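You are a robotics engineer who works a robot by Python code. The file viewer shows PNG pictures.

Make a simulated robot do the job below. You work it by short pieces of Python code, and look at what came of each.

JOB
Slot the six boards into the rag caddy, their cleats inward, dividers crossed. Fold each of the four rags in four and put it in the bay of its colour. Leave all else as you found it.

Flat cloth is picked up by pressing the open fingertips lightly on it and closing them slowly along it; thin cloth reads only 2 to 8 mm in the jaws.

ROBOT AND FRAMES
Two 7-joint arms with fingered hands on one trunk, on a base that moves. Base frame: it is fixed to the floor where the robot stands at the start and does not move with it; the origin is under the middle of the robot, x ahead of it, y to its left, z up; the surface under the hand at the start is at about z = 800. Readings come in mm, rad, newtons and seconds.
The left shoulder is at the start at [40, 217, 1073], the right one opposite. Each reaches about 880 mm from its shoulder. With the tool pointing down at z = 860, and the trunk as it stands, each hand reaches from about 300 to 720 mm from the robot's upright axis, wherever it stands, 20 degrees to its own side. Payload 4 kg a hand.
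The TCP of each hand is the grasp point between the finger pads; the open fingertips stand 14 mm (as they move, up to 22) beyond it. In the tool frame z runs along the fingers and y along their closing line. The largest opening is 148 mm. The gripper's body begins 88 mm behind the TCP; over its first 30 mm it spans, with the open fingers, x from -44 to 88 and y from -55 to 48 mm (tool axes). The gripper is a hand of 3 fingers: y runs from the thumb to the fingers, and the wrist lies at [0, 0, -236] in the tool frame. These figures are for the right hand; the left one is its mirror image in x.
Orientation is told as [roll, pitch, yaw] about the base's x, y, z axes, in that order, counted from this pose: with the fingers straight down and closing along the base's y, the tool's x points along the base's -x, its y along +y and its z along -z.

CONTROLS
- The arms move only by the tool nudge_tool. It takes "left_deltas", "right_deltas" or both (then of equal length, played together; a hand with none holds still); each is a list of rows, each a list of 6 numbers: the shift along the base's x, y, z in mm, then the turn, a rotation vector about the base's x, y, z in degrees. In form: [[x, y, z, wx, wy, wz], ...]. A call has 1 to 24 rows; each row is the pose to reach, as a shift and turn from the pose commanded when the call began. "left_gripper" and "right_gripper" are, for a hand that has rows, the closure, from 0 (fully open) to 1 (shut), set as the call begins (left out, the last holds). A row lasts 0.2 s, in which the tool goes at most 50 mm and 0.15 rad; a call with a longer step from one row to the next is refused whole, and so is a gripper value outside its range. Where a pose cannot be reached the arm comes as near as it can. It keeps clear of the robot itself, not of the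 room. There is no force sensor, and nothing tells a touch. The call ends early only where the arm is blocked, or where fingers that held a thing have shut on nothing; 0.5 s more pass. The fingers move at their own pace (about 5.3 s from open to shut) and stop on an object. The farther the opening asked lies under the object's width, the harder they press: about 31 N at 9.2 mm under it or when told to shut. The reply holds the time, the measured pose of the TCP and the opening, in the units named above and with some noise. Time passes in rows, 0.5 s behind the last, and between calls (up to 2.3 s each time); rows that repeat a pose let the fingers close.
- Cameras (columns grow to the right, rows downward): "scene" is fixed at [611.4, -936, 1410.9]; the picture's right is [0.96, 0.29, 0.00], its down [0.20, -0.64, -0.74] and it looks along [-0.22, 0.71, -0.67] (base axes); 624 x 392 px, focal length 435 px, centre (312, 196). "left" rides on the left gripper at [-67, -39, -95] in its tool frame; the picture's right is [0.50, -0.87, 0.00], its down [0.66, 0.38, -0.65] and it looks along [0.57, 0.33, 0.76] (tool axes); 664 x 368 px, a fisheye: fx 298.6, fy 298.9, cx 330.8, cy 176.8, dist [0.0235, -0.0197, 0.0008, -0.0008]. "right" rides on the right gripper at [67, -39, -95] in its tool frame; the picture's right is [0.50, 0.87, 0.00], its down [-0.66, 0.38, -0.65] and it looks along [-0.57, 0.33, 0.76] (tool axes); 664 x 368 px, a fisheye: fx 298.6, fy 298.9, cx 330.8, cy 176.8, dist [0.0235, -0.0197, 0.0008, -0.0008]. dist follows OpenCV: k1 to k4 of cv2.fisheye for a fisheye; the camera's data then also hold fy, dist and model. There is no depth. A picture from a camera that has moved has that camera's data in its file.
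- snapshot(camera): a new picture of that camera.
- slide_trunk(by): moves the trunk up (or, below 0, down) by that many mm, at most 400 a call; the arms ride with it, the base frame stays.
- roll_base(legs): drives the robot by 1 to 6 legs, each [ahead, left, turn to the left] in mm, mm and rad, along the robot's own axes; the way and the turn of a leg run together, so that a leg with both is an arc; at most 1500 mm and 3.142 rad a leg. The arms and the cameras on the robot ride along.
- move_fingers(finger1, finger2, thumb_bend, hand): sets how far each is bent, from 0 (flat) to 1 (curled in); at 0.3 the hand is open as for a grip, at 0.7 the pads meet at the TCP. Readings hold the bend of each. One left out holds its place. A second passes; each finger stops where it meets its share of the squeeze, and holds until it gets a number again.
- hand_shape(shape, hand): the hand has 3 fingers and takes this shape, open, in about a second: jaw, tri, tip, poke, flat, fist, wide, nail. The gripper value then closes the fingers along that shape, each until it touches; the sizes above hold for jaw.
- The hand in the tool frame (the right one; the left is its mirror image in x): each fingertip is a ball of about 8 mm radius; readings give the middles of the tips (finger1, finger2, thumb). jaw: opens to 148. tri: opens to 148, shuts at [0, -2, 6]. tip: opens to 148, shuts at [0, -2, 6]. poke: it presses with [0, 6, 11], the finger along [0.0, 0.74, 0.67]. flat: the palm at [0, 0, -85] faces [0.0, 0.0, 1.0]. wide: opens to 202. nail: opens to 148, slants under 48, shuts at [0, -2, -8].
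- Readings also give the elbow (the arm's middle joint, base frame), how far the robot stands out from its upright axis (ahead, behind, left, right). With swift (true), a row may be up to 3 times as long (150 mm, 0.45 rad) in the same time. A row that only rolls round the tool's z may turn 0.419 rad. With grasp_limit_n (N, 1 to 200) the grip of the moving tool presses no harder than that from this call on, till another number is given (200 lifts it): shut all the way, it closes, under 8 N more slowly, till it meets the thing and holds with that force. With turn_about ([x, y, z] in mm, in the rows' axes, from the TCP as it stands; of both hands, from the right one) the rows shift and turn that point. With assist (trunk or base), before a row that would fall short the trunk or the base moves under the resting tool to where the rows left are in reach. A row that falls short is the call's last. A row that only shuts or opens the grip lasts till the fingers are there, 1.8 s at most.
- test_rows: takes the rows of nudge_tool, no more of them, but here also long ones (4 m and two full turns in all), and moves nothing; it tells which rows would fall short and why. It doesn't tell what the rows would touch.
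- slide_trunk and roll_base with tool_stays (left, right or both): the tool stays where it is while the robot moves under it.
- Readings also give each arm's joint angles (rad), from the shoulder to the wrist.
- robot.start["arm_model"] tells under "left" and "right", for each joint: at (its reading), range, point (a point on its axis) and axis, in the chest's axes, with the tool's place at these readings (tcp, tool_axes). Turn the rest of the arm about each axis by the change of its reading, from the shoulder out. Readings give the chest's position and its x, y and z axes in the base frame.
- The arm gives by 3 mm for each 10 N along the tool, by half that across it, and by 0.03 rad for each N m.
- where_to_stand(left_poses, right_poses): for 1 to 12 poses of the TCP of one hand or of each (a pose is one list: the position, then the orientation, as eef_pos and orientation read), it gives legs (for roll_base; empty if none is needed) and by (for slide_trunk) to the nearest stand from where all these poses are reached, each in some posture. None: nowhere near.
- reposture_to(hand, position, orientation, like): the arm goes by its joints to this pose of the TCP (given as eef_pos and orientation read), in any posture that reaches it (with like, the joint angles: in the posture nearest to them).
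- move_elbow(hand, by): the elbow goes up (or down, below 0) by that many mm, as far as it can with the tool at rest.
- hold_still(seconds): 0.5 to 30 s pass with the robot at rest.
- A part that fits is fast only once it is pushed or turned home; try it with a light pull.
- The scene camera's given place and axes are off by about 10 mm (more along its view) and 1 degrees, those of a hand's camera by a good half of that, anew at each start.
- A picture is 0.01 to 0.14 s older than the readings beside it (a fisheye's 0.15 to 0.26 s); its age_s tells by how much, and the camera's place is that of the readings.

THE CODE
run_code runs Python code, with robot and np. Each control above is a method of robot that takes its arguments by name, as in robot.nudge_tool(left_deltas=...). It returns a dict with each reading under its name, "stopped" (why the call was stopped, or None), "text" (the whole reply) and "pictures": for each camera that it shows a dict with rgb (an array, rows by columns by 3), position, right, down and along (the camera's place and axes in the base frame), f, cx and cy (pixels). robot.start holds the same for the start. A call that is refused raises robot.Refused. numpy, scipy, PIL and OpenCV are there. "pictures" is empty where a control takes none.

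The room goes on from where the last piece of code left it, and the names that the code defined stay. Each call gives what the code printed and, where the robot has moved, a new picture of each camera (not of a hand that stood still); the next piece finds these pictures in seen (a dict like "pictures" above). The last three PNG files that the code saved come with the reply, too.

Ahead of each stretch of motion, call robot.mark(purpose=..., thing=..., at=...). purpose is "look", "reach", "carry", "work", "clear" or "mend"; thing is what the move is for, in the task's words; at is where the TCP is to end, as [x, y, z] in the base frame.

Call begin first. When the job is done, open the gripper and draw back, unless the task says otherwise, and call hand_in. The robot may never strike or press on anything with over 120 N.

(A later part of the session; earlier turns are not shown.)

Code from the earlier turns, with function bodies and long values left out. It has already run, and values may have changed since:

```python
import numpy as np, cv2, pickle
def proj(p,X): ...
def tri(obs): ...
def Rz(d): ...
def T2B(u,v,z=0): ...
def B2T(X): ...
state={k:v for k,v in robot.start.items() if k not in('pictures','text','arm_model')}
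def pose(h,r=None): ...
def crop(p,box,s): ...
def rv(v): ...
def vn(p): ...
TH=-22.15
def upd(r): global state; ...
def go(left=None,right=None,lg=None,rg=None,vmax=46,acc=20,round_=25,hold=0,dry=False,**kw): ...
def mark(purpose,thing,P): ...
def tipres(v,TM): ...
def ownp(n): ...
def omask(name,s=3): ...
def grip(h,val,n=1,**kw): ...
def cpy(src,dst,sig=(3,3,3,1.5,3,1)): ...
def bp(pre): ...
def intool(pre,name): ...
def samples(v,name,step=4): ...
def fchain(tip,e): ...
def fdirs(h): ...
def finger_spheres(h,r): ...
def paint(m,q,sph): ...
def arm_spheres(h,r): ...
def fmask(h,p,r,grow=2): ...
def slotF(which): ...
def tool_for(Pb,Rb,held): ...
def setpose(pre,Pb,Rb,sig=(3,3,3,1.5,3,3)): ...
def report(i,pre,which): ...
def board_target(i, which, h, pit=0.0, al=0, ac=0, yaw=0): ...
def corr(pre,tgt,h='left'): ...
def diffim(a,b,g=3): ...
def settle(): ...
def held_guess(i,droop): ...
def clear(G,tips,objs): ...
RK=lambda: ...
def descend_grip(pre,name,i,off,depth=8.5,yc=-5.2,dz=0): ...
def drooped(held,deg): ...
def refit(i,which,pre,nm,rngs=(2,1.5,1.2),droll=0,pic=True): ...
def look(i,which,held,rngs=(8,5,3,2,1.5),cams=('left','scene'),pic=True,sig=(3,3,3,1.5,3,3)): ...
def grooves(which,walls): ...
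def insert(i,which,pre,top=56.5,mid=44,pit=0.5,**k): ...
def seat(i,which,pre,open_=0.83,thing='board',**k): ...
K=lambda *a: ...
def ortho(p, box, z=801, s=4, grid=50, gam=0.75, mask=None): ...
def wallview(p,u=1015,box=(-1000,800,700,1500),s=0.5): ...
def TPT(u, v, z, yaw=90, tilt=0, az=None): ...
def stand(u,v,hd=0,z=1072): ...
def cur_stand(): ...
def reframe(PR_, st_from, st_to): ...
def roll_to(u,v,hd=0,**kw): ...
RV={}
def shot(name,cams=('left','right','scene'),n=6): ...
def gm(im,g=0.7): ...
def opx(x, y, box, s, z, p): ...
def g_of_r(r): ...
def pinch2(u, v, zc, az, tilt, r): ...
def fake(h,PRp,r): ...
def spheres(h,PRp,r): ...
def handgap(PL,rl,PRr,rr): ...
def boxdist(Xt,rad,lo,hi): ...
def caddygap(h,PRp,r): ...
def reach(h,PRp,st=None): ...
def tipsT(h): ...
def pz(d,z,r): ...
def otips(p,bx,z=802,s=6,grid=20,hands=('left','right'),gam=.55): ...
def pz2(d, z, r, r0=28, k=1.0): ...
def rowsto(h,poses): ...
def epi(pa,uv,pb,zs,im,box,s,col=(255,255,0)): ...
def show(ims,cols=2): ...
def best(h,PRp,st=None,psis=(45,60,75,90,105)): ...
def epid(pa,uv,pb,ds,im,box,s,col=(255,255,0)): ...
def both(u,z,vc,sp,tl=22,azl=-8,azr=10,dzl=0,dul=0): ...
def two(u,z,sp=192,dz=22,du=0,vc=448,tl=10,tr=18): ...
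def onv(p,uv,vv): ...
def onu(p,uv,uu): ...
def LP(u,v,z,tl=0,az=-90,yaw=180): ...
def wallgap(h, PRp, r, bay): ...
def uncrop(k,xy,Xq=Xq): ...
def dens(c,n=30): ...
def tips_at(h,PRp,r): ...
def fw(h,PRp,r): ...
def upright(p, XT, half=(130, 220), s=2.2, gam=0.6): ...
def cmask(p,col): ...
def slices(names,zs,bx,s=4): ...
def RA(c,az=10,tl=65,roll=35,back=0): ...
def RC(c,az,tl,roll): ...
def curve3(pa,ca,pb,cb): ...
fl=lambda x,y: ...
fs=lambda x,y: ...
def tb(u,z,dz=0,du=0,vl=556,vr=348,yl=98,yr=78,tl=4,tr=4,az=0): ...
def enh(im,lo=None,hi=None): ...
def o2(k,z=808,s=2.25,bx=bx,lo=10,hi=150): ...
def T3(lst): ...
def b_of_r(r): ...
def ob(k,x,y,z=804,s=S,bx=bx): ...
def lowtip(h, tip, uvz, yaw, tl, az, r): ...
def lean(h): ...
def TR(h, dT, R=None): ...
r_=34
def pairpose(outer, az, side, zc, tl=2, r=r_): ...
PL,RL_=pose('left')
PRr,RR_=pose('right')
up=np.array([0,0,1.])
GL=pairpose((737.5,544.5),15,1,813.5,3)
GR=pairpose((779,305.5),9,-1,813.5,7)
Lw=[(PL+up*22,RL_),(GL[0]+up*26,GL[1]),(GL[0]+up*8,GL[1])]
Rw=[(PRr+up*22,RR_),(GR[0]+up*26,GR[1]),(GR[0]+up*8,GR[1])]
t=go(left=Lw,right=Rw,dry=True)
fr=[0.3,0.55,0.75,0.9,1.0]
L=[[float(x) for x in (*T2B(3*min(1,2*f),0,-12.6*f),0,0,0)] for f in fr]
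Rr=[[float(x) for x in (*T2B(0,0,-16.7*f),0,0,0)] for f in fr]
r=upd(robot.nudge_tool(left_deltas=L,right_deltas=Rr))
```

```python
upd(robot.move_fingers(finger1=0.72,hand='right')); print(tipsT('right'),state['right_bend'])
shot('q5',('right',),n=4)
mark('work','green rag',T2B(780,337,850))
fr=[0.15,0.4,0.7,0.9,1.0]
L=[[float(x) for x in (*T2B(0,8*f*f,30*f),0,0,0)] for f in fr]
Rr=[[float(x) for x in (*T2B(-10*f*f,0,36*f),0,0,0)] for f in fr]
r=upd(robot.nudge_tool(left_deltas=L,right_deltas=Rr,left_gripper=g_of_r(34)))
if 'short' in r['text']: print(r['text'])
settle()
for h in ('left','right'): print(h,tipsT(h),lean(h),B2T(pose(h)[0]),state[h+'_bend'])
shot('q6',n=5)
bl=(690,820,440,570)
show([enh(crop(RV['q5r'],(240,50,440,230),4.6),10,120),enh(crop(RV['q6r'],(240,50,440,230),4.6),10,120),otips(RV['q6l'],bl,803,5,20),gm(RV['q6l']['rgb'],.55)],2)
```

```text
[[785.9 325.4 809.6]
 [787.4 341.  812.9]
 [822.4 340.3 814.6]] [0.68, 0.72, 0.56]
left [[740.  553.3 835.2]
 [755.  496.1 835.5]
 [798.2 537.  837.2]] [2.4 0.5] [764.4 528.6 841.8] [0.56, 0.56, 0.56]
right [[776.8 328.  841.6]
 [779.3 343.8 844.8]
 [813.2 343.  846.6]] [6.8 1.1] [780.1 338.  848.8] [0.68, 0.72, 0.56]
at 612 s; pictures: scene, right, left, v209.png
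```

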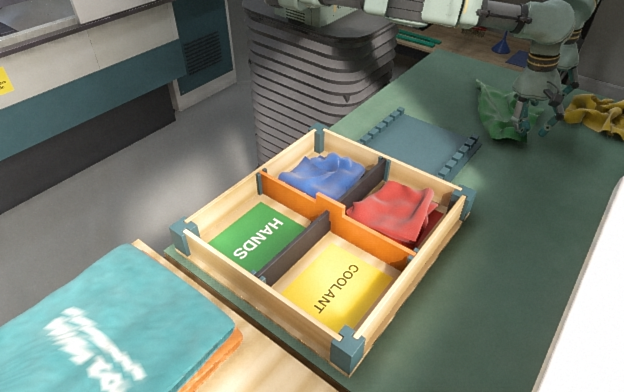

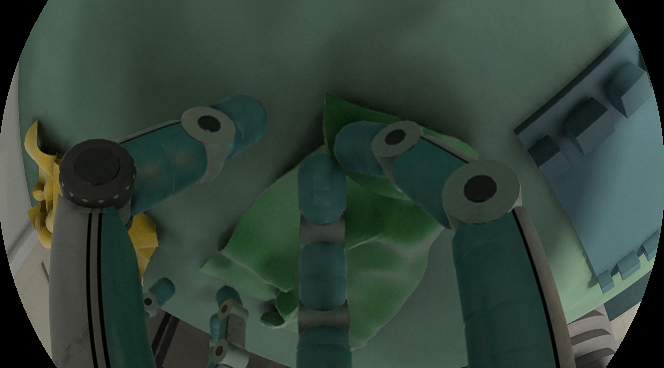

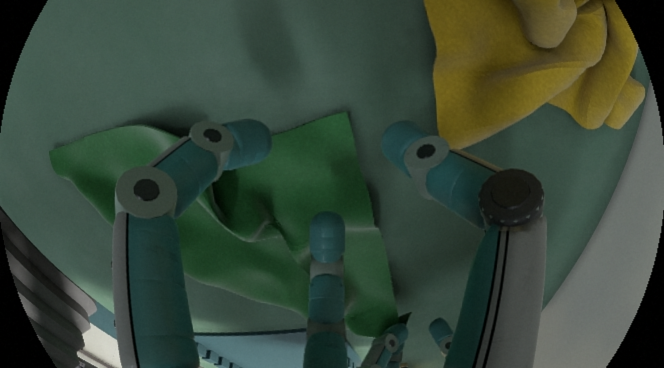

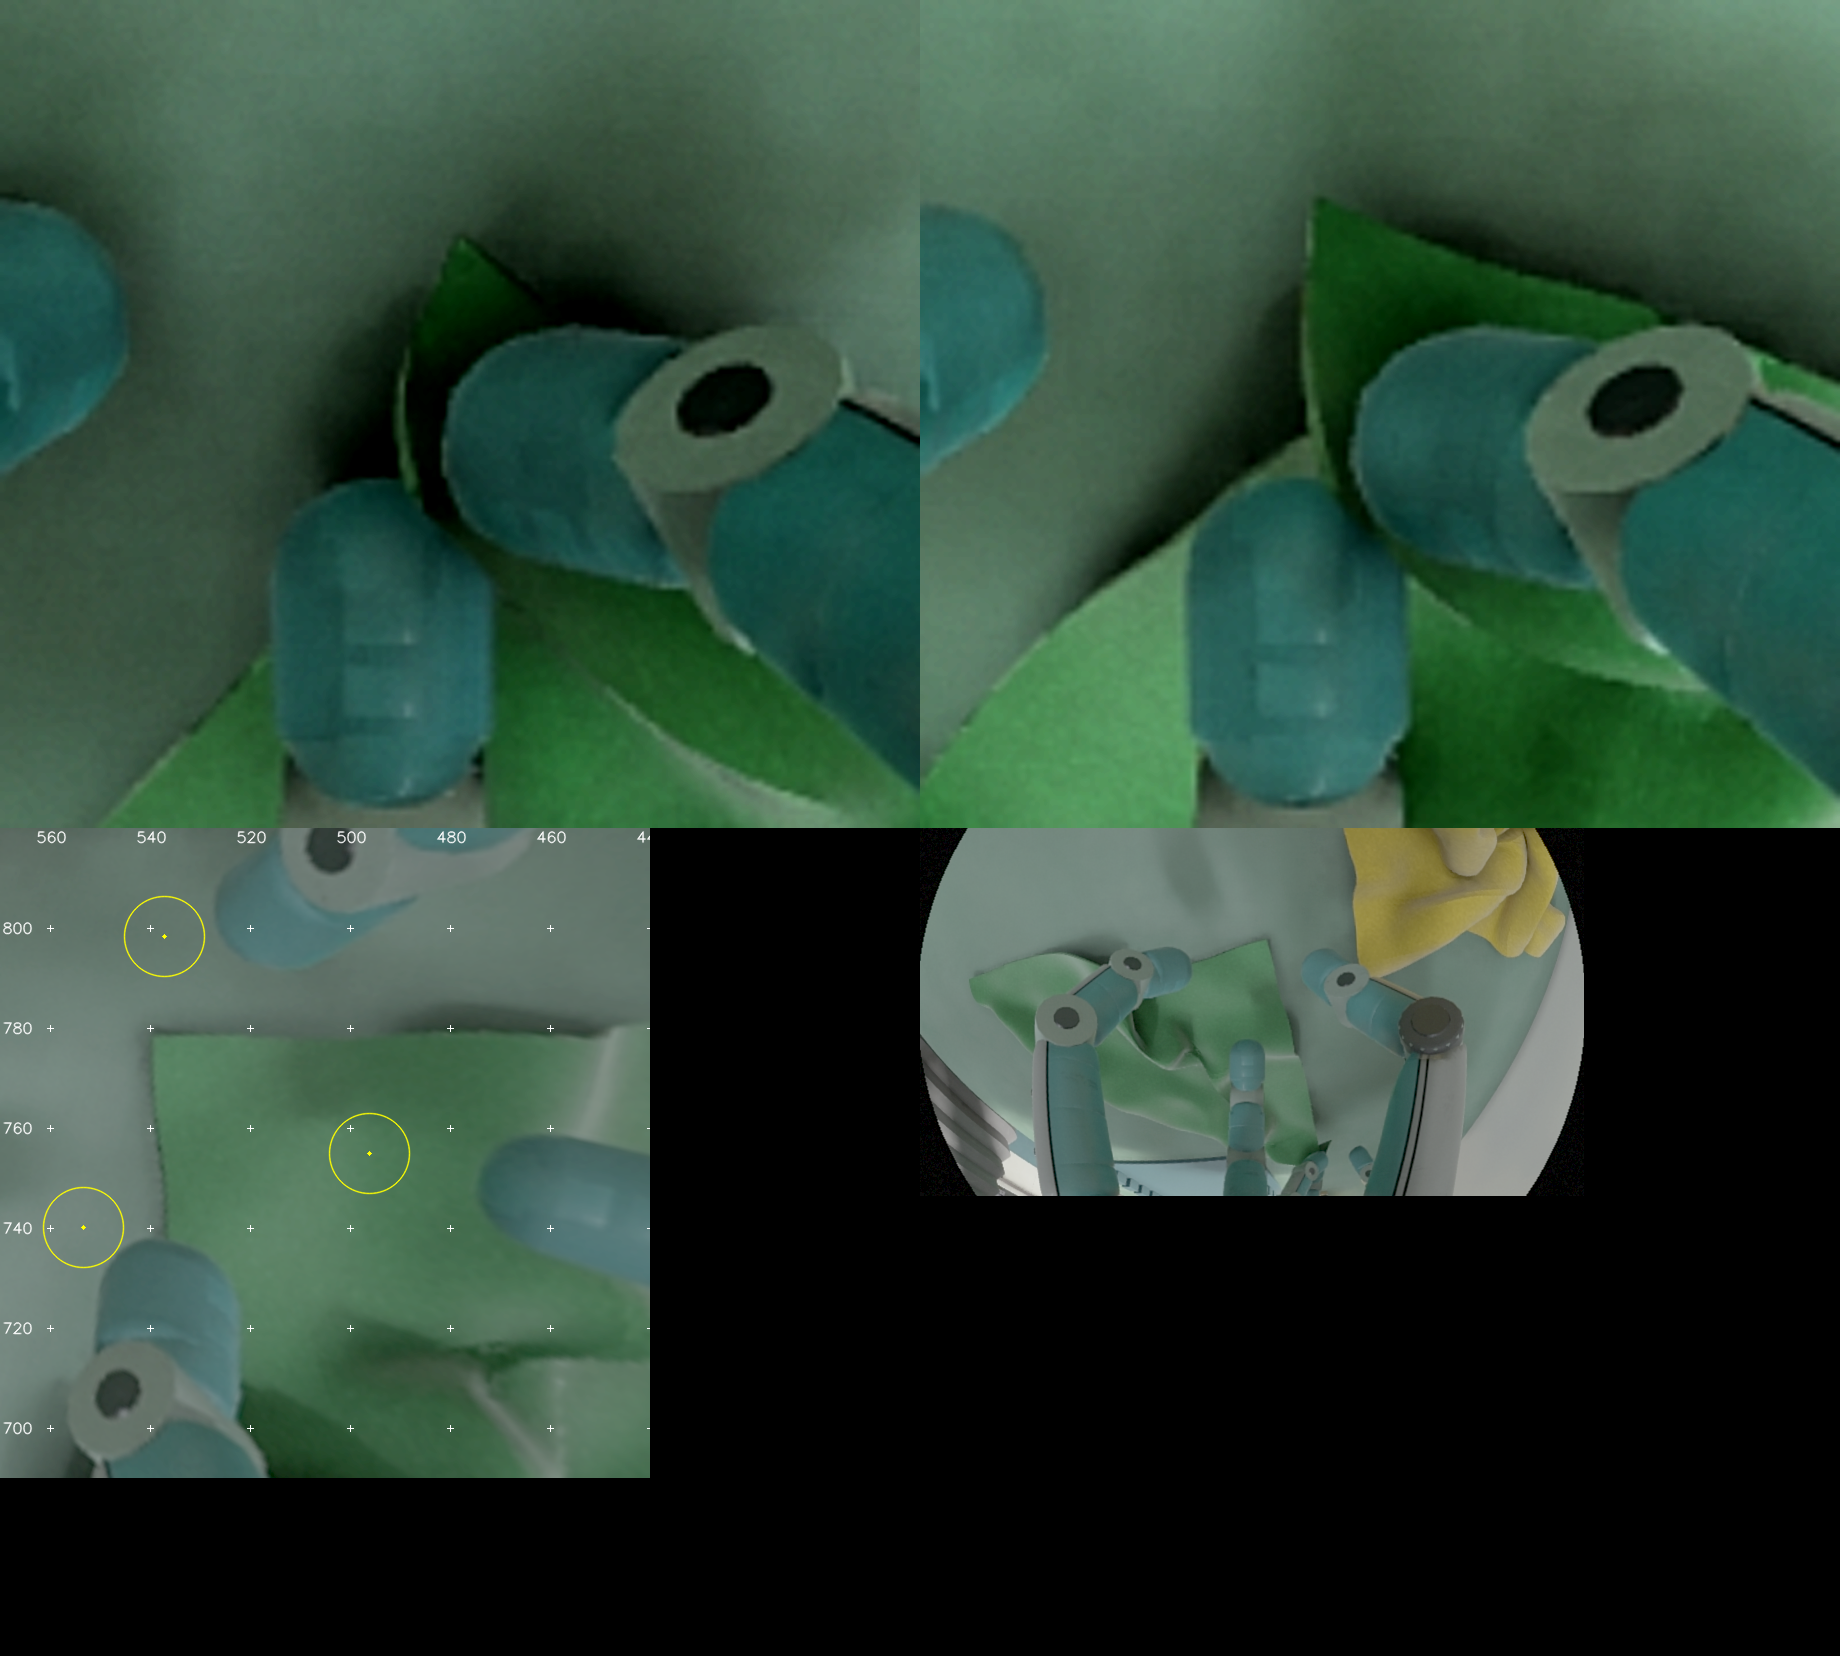

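```python
def pairpose2(outer,az,side,zc,tl,r,dz):
    # as pairpose, with the outer tip dz lower than the inner one (inner at zc)
    P,R=pairpose(outer,az,side,zc,tl,r)
    ang=np.degrees(dz/(r*np.sqrt(3))); Rn=rv(Rz(TH+az)@np.array([-side*ang,0,0.]))@R
    h='left' if side>0 else 'right'; t0=tips_at(h,(P,R),r)[1]; t1=tips_at(h,(P,Rn),r)[1]
    return (P+T2B(*(t0-t1)),Rn)
GL=pairpose2((757,548),1,1,805.6,5,34,0.6); print(tips_at('left',GL,34),reach('left',GL))
mark('mend','green rag',GL[0])
go(left=[(GL[0]+up*14,GL[1]),(GL[0]+up*5,GL[1]),GL],vmax=9,acc=5,round_=3)
print(tipsT('left'),lean('left'))
shot('q7',('left',),n=2)
upd(robot.move_fingers(finger1=0.64,finger2=0.64,hand='left')); print(tipsT('left'),state['left_bend'])
shot('q8',('left',),n=3)
show([otips(RV['q7l'],bl,803,5,20),enh(crop(RV['q8l'],(210,70,430,270),4),10,120)],2)
```

```text
[[757.  548.  805. ]
 [758.  489.1 805.6]
 [808.3 519.5 809.7]] 636.2952951893928
left rows 12 T [772.8 518.8 816.8] err [-1.1  0.3  4. ] [-0.24, -0.32, 0.25] gap 53.0 q [1.64, 0.03, -1.92, 0.63, -1.77, 1.6, 0.12]
[[755.7 548.4 809.7]
 [756.4 489.  810.7]
 [807.9 519.  814. ]] [ 5.4 -0.6]
[[768.7 529.1 809.2]
 [763.2 504.  809.8]
 [807.5 518.4 812.9]] [0.68, 0.65, 0.56]
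at 617 s; pictures: scene, left, v210.png
```

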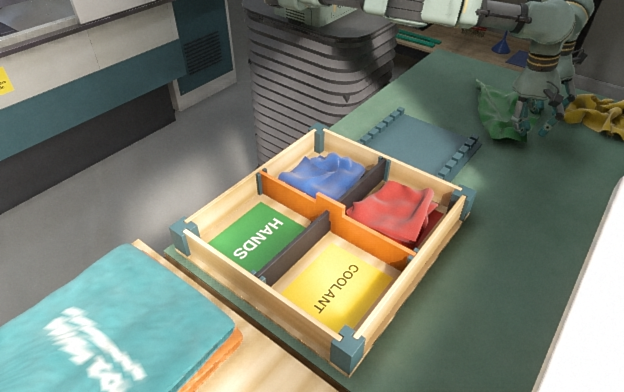

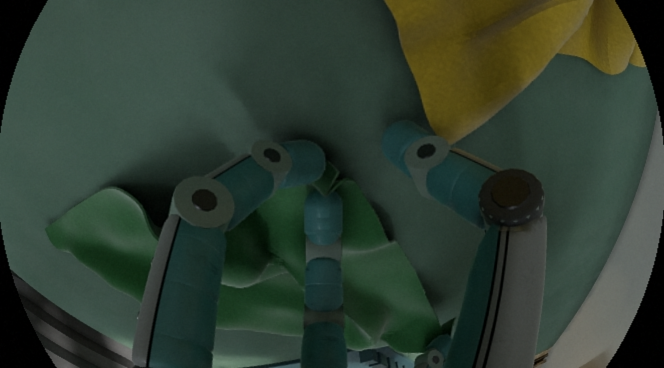

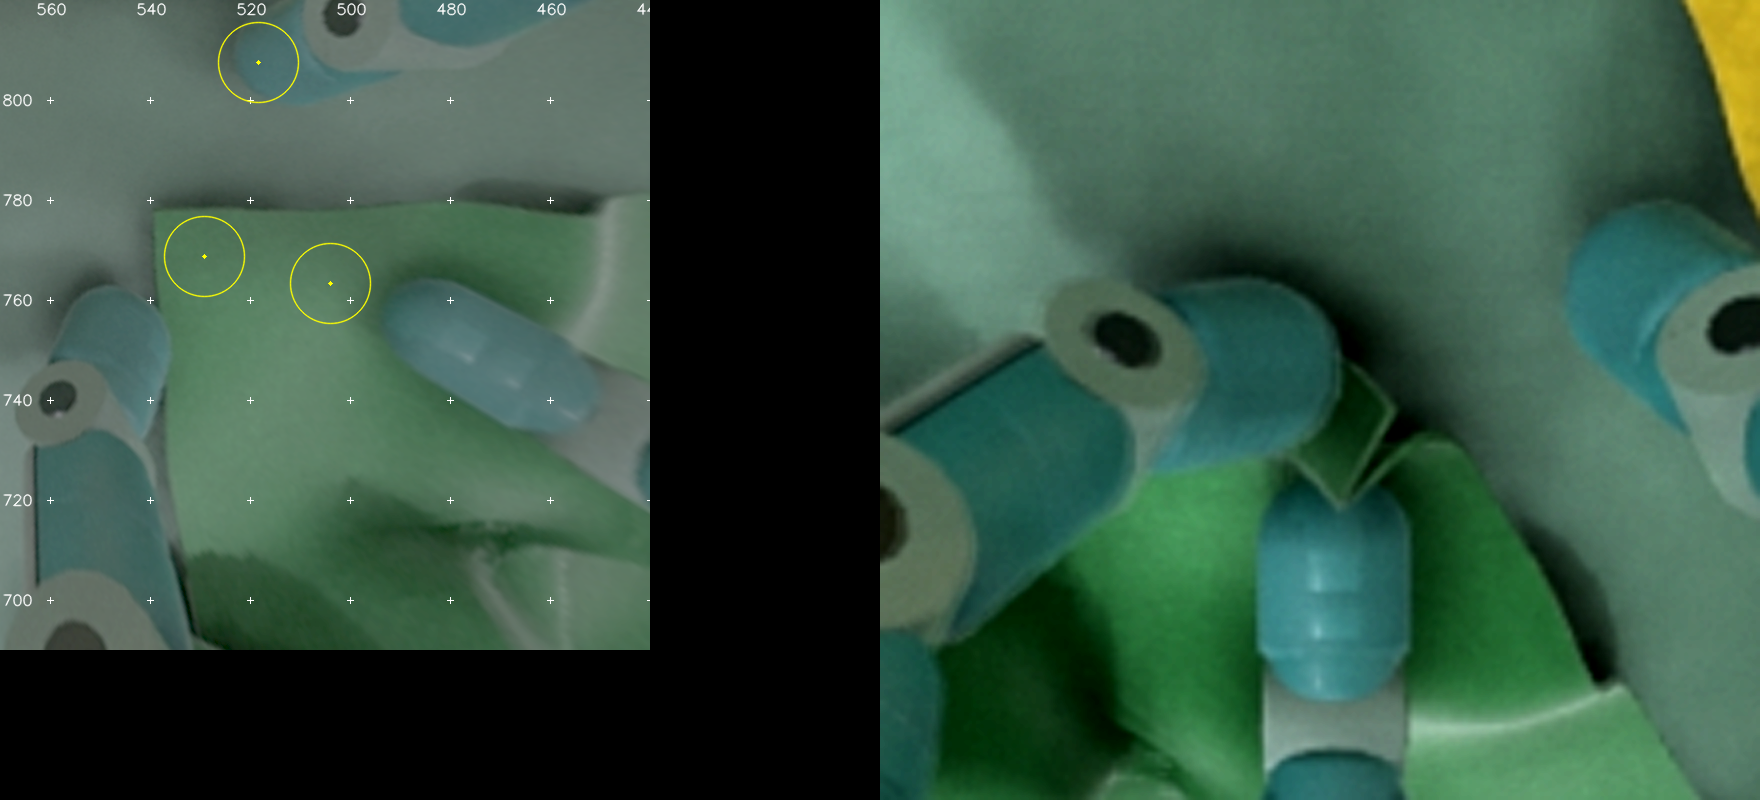

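```python
upd(robot.move_fingers(finger1=0.72,finger2=0.72,hand='left')); print(tipsT('left'),state['left_bend'])
shot('q9',('left',),n=3)
mark('work','green rag',T2B(763,522,850))
L=[[float(x) for x in (*T2B(-10*f*f,3*f,37*f),0,0,0)] for f in fr]
r=upd(robot.nudge_tool(left_deltas=L))
if 'short' in r['text']: print(r['text'])
for h in ('left','right'): print(h,tipsT(h),lean(h),B2T(pose(h)[0]),state[h+'_bend'])
shot('r0',n=4)
show([enh(crop(RV['q9l'],(210,70,430,270),4),10,120),enh(crop(RV['r0l'],(210,70,430,270),4),10,120)],2)
```

```text
[[772.4 521.8 812. ]
 [765.3 506.7 809.2]
 [807.1 516.2 813.1]] [0.71, 0.68, 0.56]
left [[763.  529.4 846.6]
 [757.3 514.  844. ]
 [797.8 522.3 847.2]] [ 5.3 -0.5] [762.7 522.1 850.1] [0.71, 0.69, 0.56]
right [[776.6 327.6 841.7]
 [779.8 343.5 845. ]
 [813.6 342.7 846.8]] [6.8 1.1] [780.6 337.6 849. ] [0.68, 0.72, 0.56]
at 619 s; pictures: scene, left, v211.png
```

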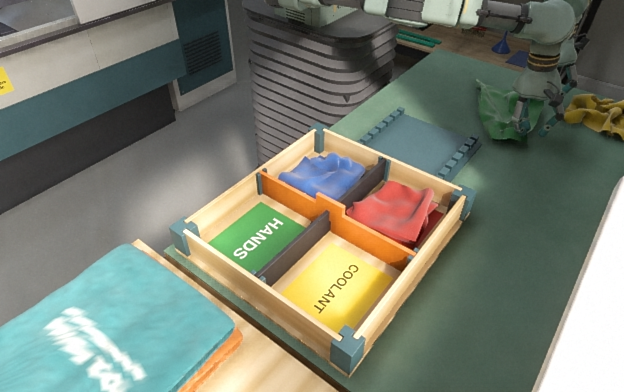

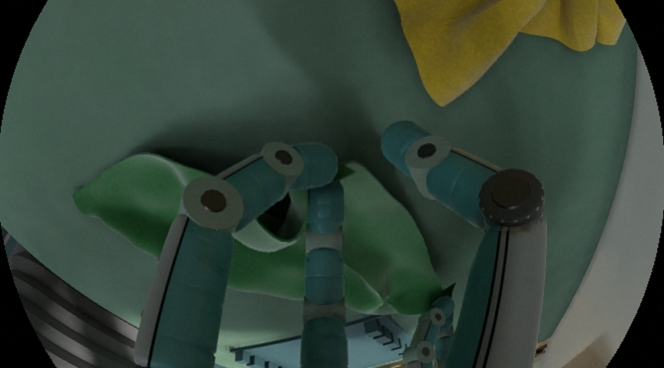

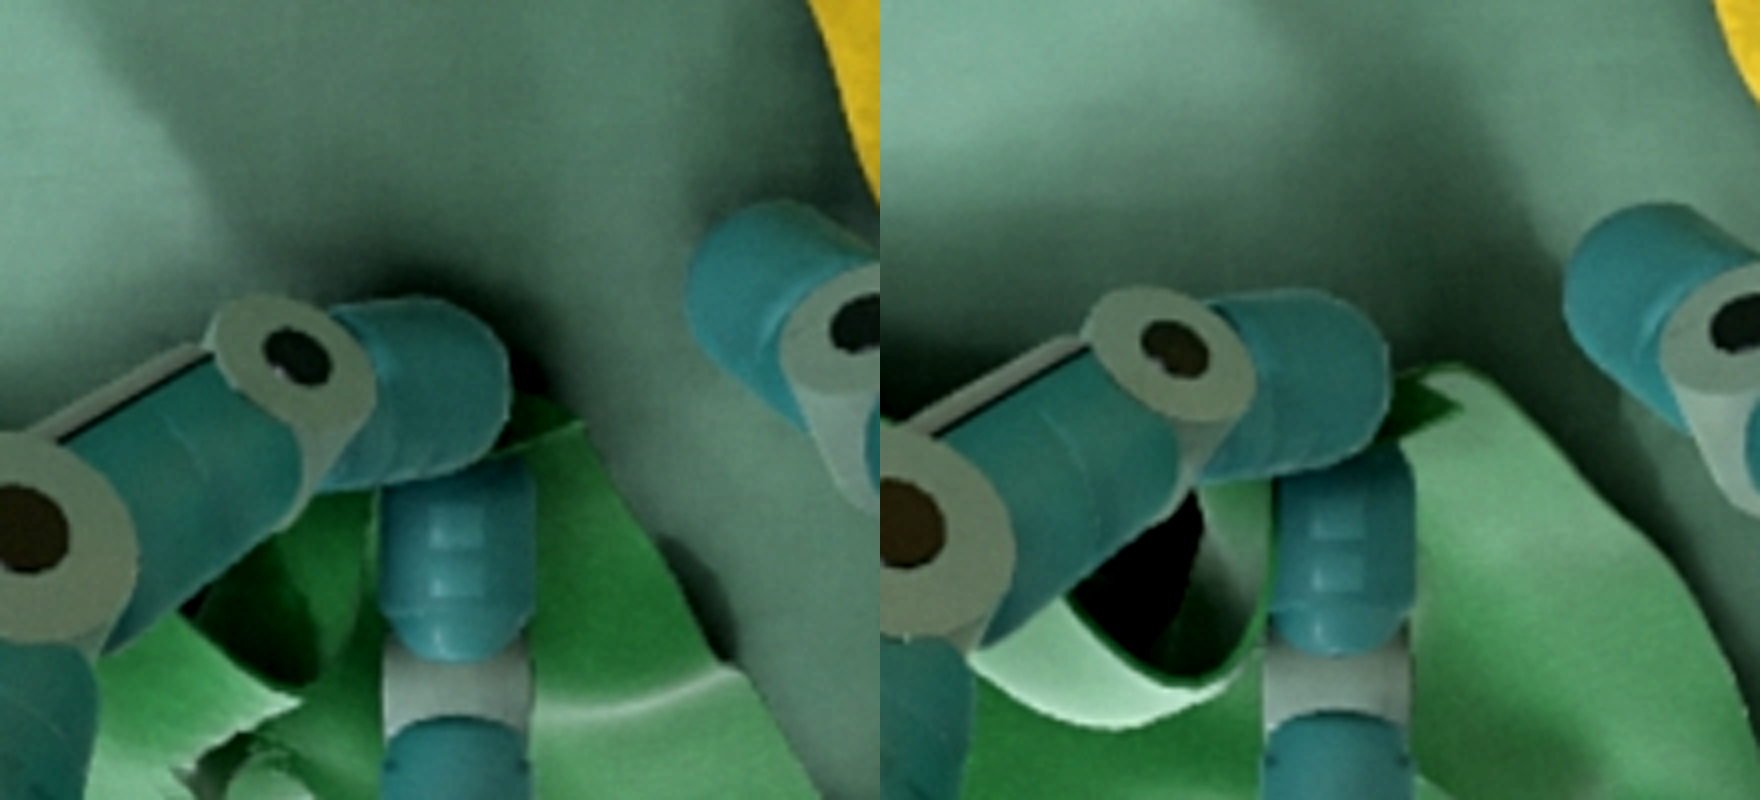

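```python
shot('r0',n=10)
show([enh(crop(RV['r0l'],(240,120,400,270),6),10,120),enh(crop(RV['r0r'],(170,230,330,368),6),10,130)],2)
show([enh(crop(RV['r0s'],(460,50,600,160),8),20,200)],1)
```

```text
scaled 0.99
at 619 s; pictures: v212.png, v213.png
```

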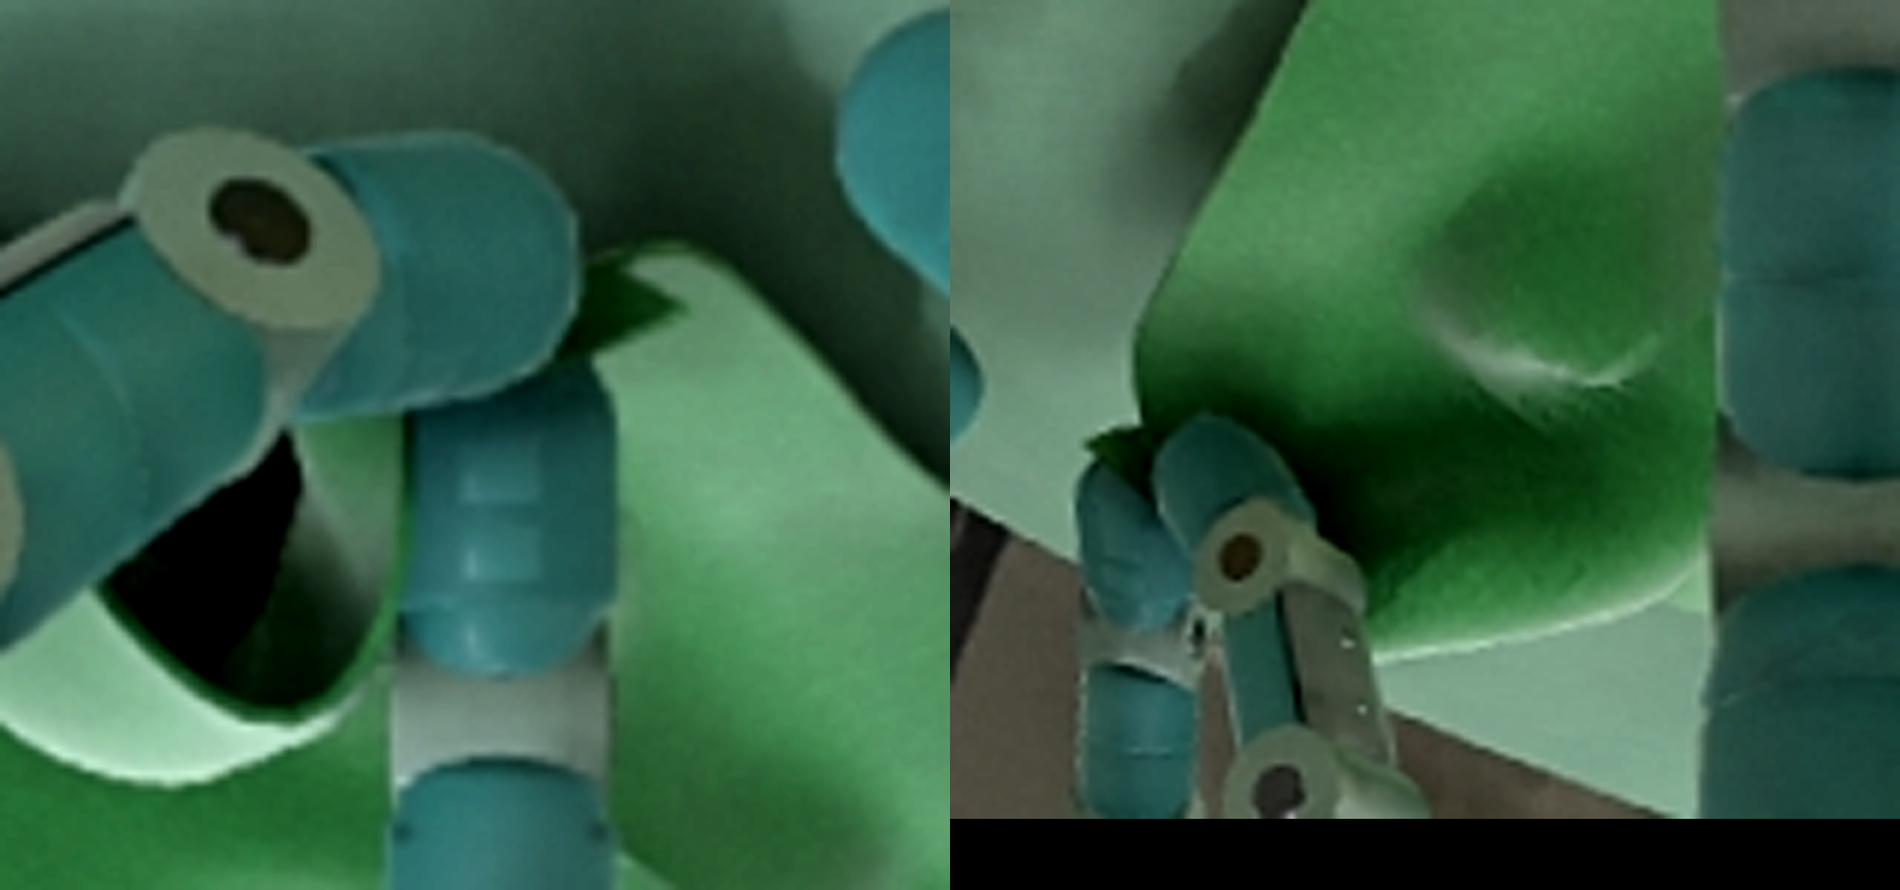

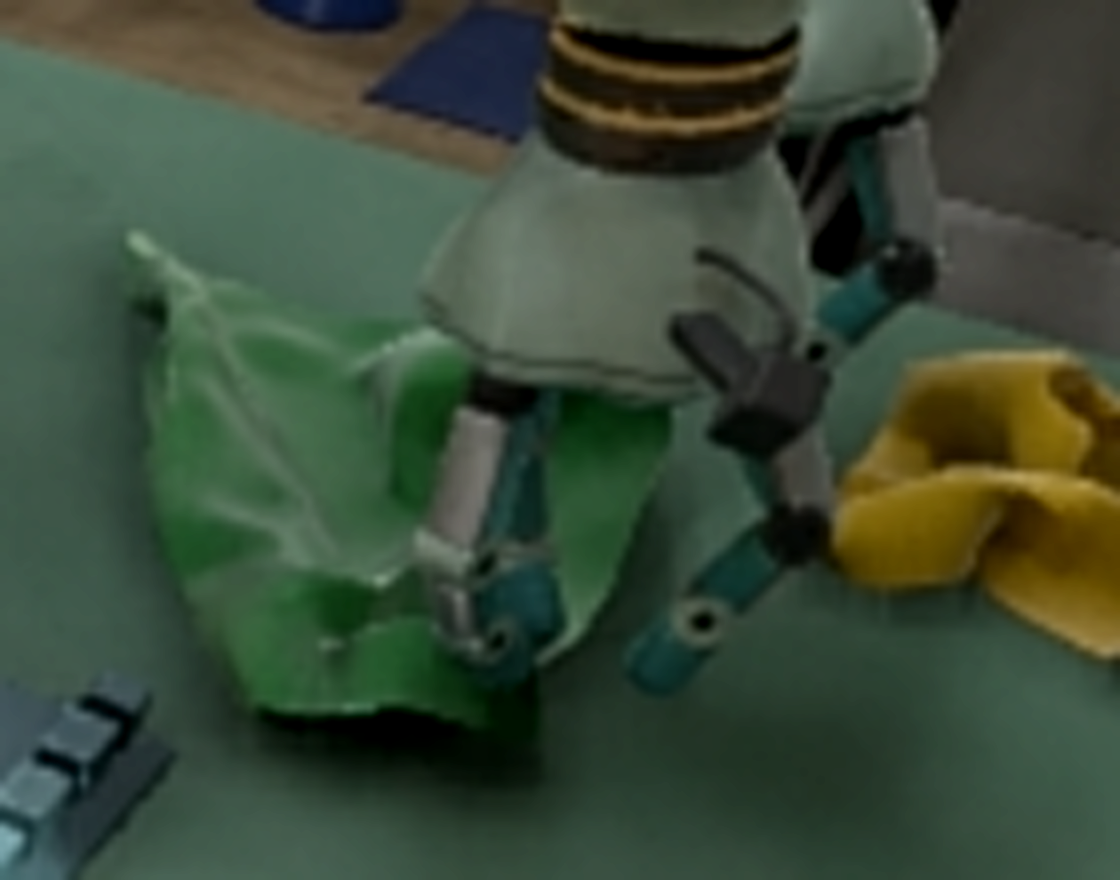

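```python
Lw=[TPT(748,540,930,91,7,0),TPT(715,558,1090,91,10,0)]; Rw=[TPT(755,348,930,97,8,0),TPT(715,362,1090,95,10,0)]
print(reach('left',Lw[-1]),reach('right',Rw[-1]))
t=go(left=Lw,right=Rw,dry=True)
if 'every row' in t:
    mark('work','green rag',Lw[-1][0])
    go(left=Lw,right=Rw,vmax=28,acc=8)
    upd(robot.hold_still(seconds=0.8)); shot('r1',n=2)
    for h in ('left','right'): print(h,tipsT(h),state[h+'_bend'])
    show([gm(RV['r1l']['rgb'],.55),gm(RV['r1r']['rgb'],.55),gm(crop(RV['r1s'],(420,0,624,170),4),.6)],2)
```

```text
605.4747460396122 610.5266391546508
7 rows; every row is in reach
left fingertips at the last pose, as now bent (base frame): [[877.0, 253.0, 1086.0], [866.0, 241.0, 1083.0], [906.0, 234.0, 1090.0]]
right fingertips at the last pose, as now bent (base frame): [[791.0, 58.0, 1083.0], [801.0, 71.0, 1086.0], [832.0, 55.0, 1090.0]]
left rows 12 T [ 715.8  557.8 1090.2] err [ 0.7 -0.5  0.2] [0.03, 0.39, -0.25] gap 19.7 q [2.15, 0.2, -1.94, 0.91, -1.72, 1.96, 0.02]
right rows 12 T [ 714.   362.3 1089.9] err [-0.8  0.7 -0.1] [0.08, 0.03, 0.11] gap 25.2 q [2.15, 0.13, -1.93, 0.88, -1.72, 1.96, -0.04]
left [[ 716.5  565.  1086.6]
 [ 710.8  549.7 1083.6]
 [ 751.   557.6 1089.9]] [0.71, 0.69, 0.56]
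right [[ 709.8  352.5 1082.4]
 [ 713.8  368.2 1085.8]
 [ 747.3  365.2 1089.5]] [0.68, 0.72, 0.56]
at 625 s; pictures: scene, right, left, v214.png
```

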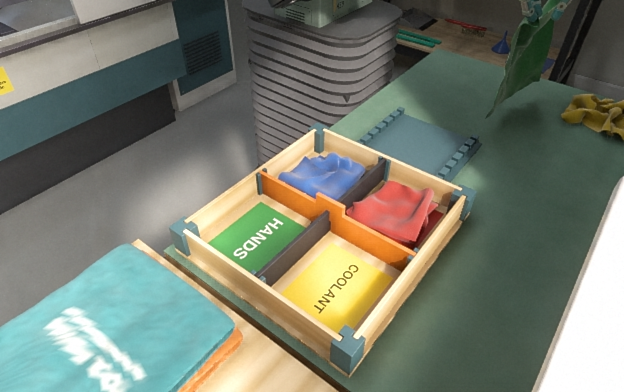

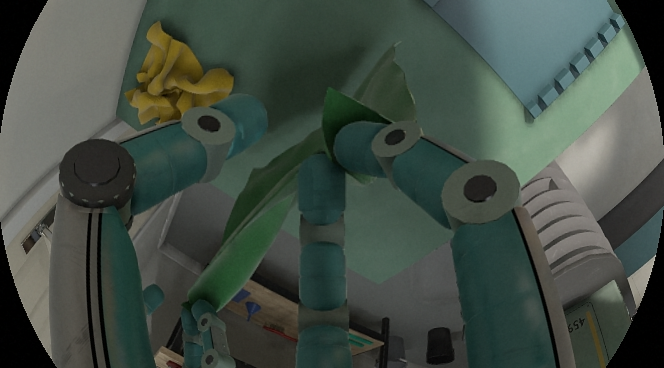

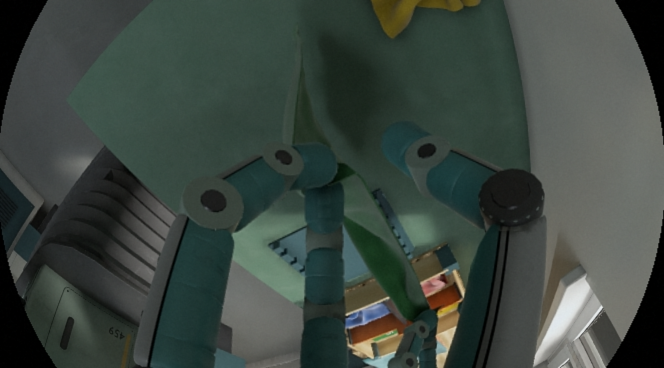

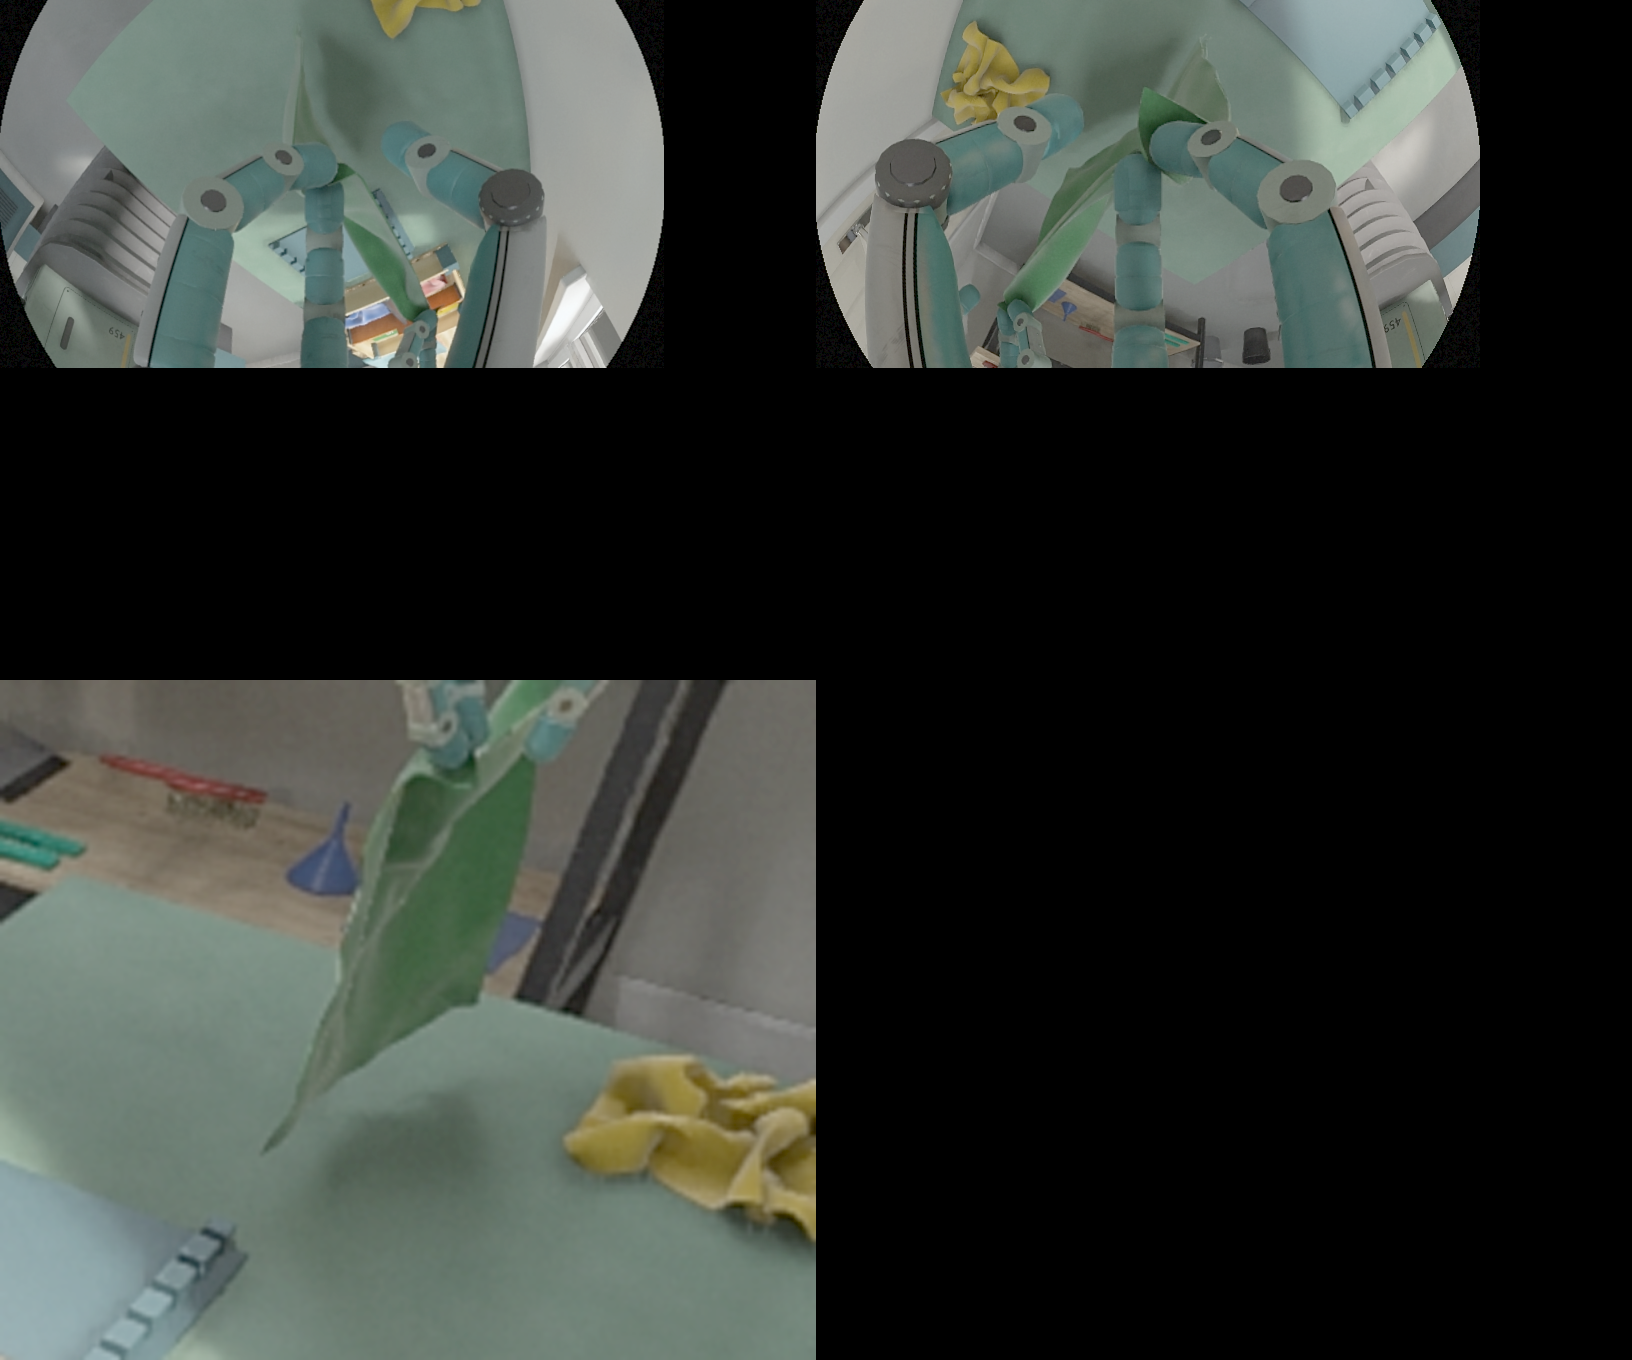

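```python
shot('r1',n=6)
show([enh(crop(RV['r1l'],(250,10,450,330),3),20,150),enh(crop(RV['r1r'],(170,20,440,330),3),20,150),enh(crop(RV['r1s'],(470,0,570,130),7),20,200)],3)
pl,pr_,ps=RV['r1l'],RV['r1r'],RV['r1s']
X,e=tri([(pr_,(397,42)),(ps,(485.5,118.7))]); print(B2T(X),e)
X,e=tri([(pl,(300,32)),(ps,(539.5,80.7))]); print(B2T(X),e,proj(pr_,X))
```

```text
scaled 0.782
[687.5 336.4 836. ] [0.7, 0.3]
[732.9 578.9 854.3] [2.2, 1.0] [[254.6 165.8]]
at 625 s; pictures: v215.png
```

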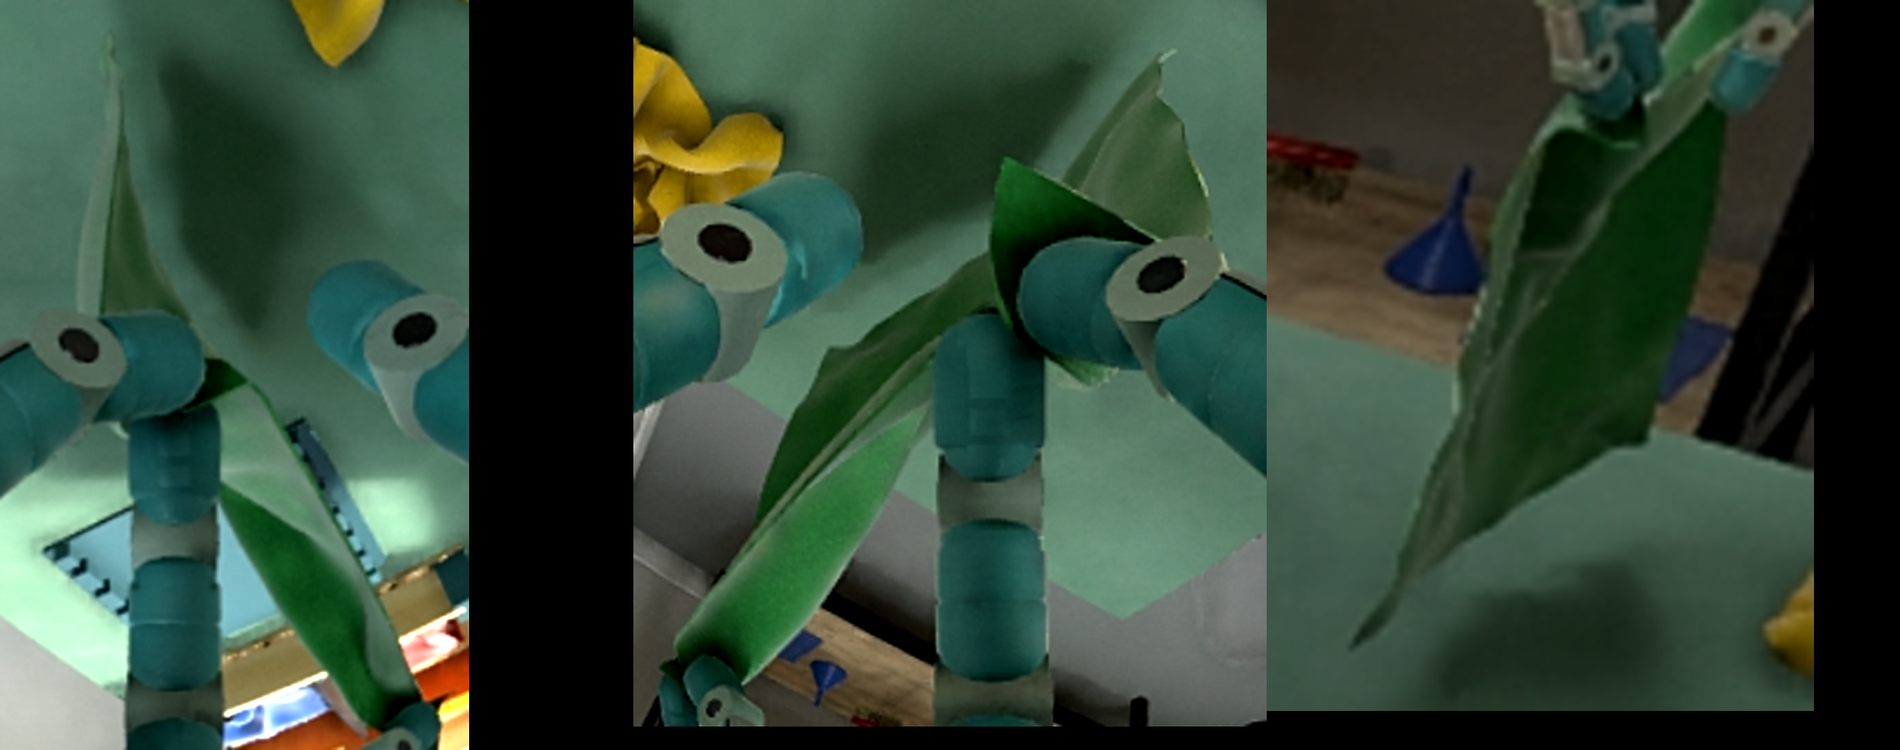

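```python
def tg(u,z,tl,du=10,dz=0,vl=564,vr=358,yl=91,yr=95): return TPT(u+du,vl,z+dz,yl,tl,0),TPT(u,vr,z,yr,tl,0)
W=[tg(730,1062,10,2,-10),tg(706,1038,8,4,-8),tg(625,1018,4,8,-4),tg(520,950,0),tg(478,900,0)]
Lw=[w[0] for w in W]; Rw=[w[1] for w in W]
t=go(left=Lw,right=Rw,dry=True)
if 'every row' in t:
    mark('work','green rag',Lw[-1][0])
    go(left=Lw,right=Rw,vmax=26,acc=8,round_=18)
    settle(); shot('r2',n=4)
    bx=(430,720,270,620)
    show([o2('r2l',803,2.5,bx),o2('r2r',803,2.5,bx),o2('r2s',803,2.5,bx),gm(crop(RV['r2s'],(400,20,560,150),5),.6)],2)
```

```text
9 rows; every row is in reach
left fingertips at the last pose, as now bent (base frame): [[667.0, 345.0, 896.0], [656.0, 333.0, 894.0], [696.0, 327.0, 894.0]]
right fingertips at the last pose, as now bent (base frame): [[570.0, 144.0, 894.0], [580.0, 156.0, 896.0], [611.0, 140.0, 894.0]]
left rows 16 T [488.1 564.3 900.8] err [0.2 0.2 0.8] [-0.19, -0.48, 0.08] gap 19.9 q [1.94, 0.58, -1.8, 2.14, -1.83, 1.66, 1.02]
right rows 16 T [477.6 357.8 900.5] err [-0.5 -0.1  0.5] [-0.3, -0.21, -0.14] gap 25.2 q [1.93, 0.49, -1.78, 2.13, -1.82, 1.65, 1.01]
at 630 s; pictures: scene, right, left, v216.png
```

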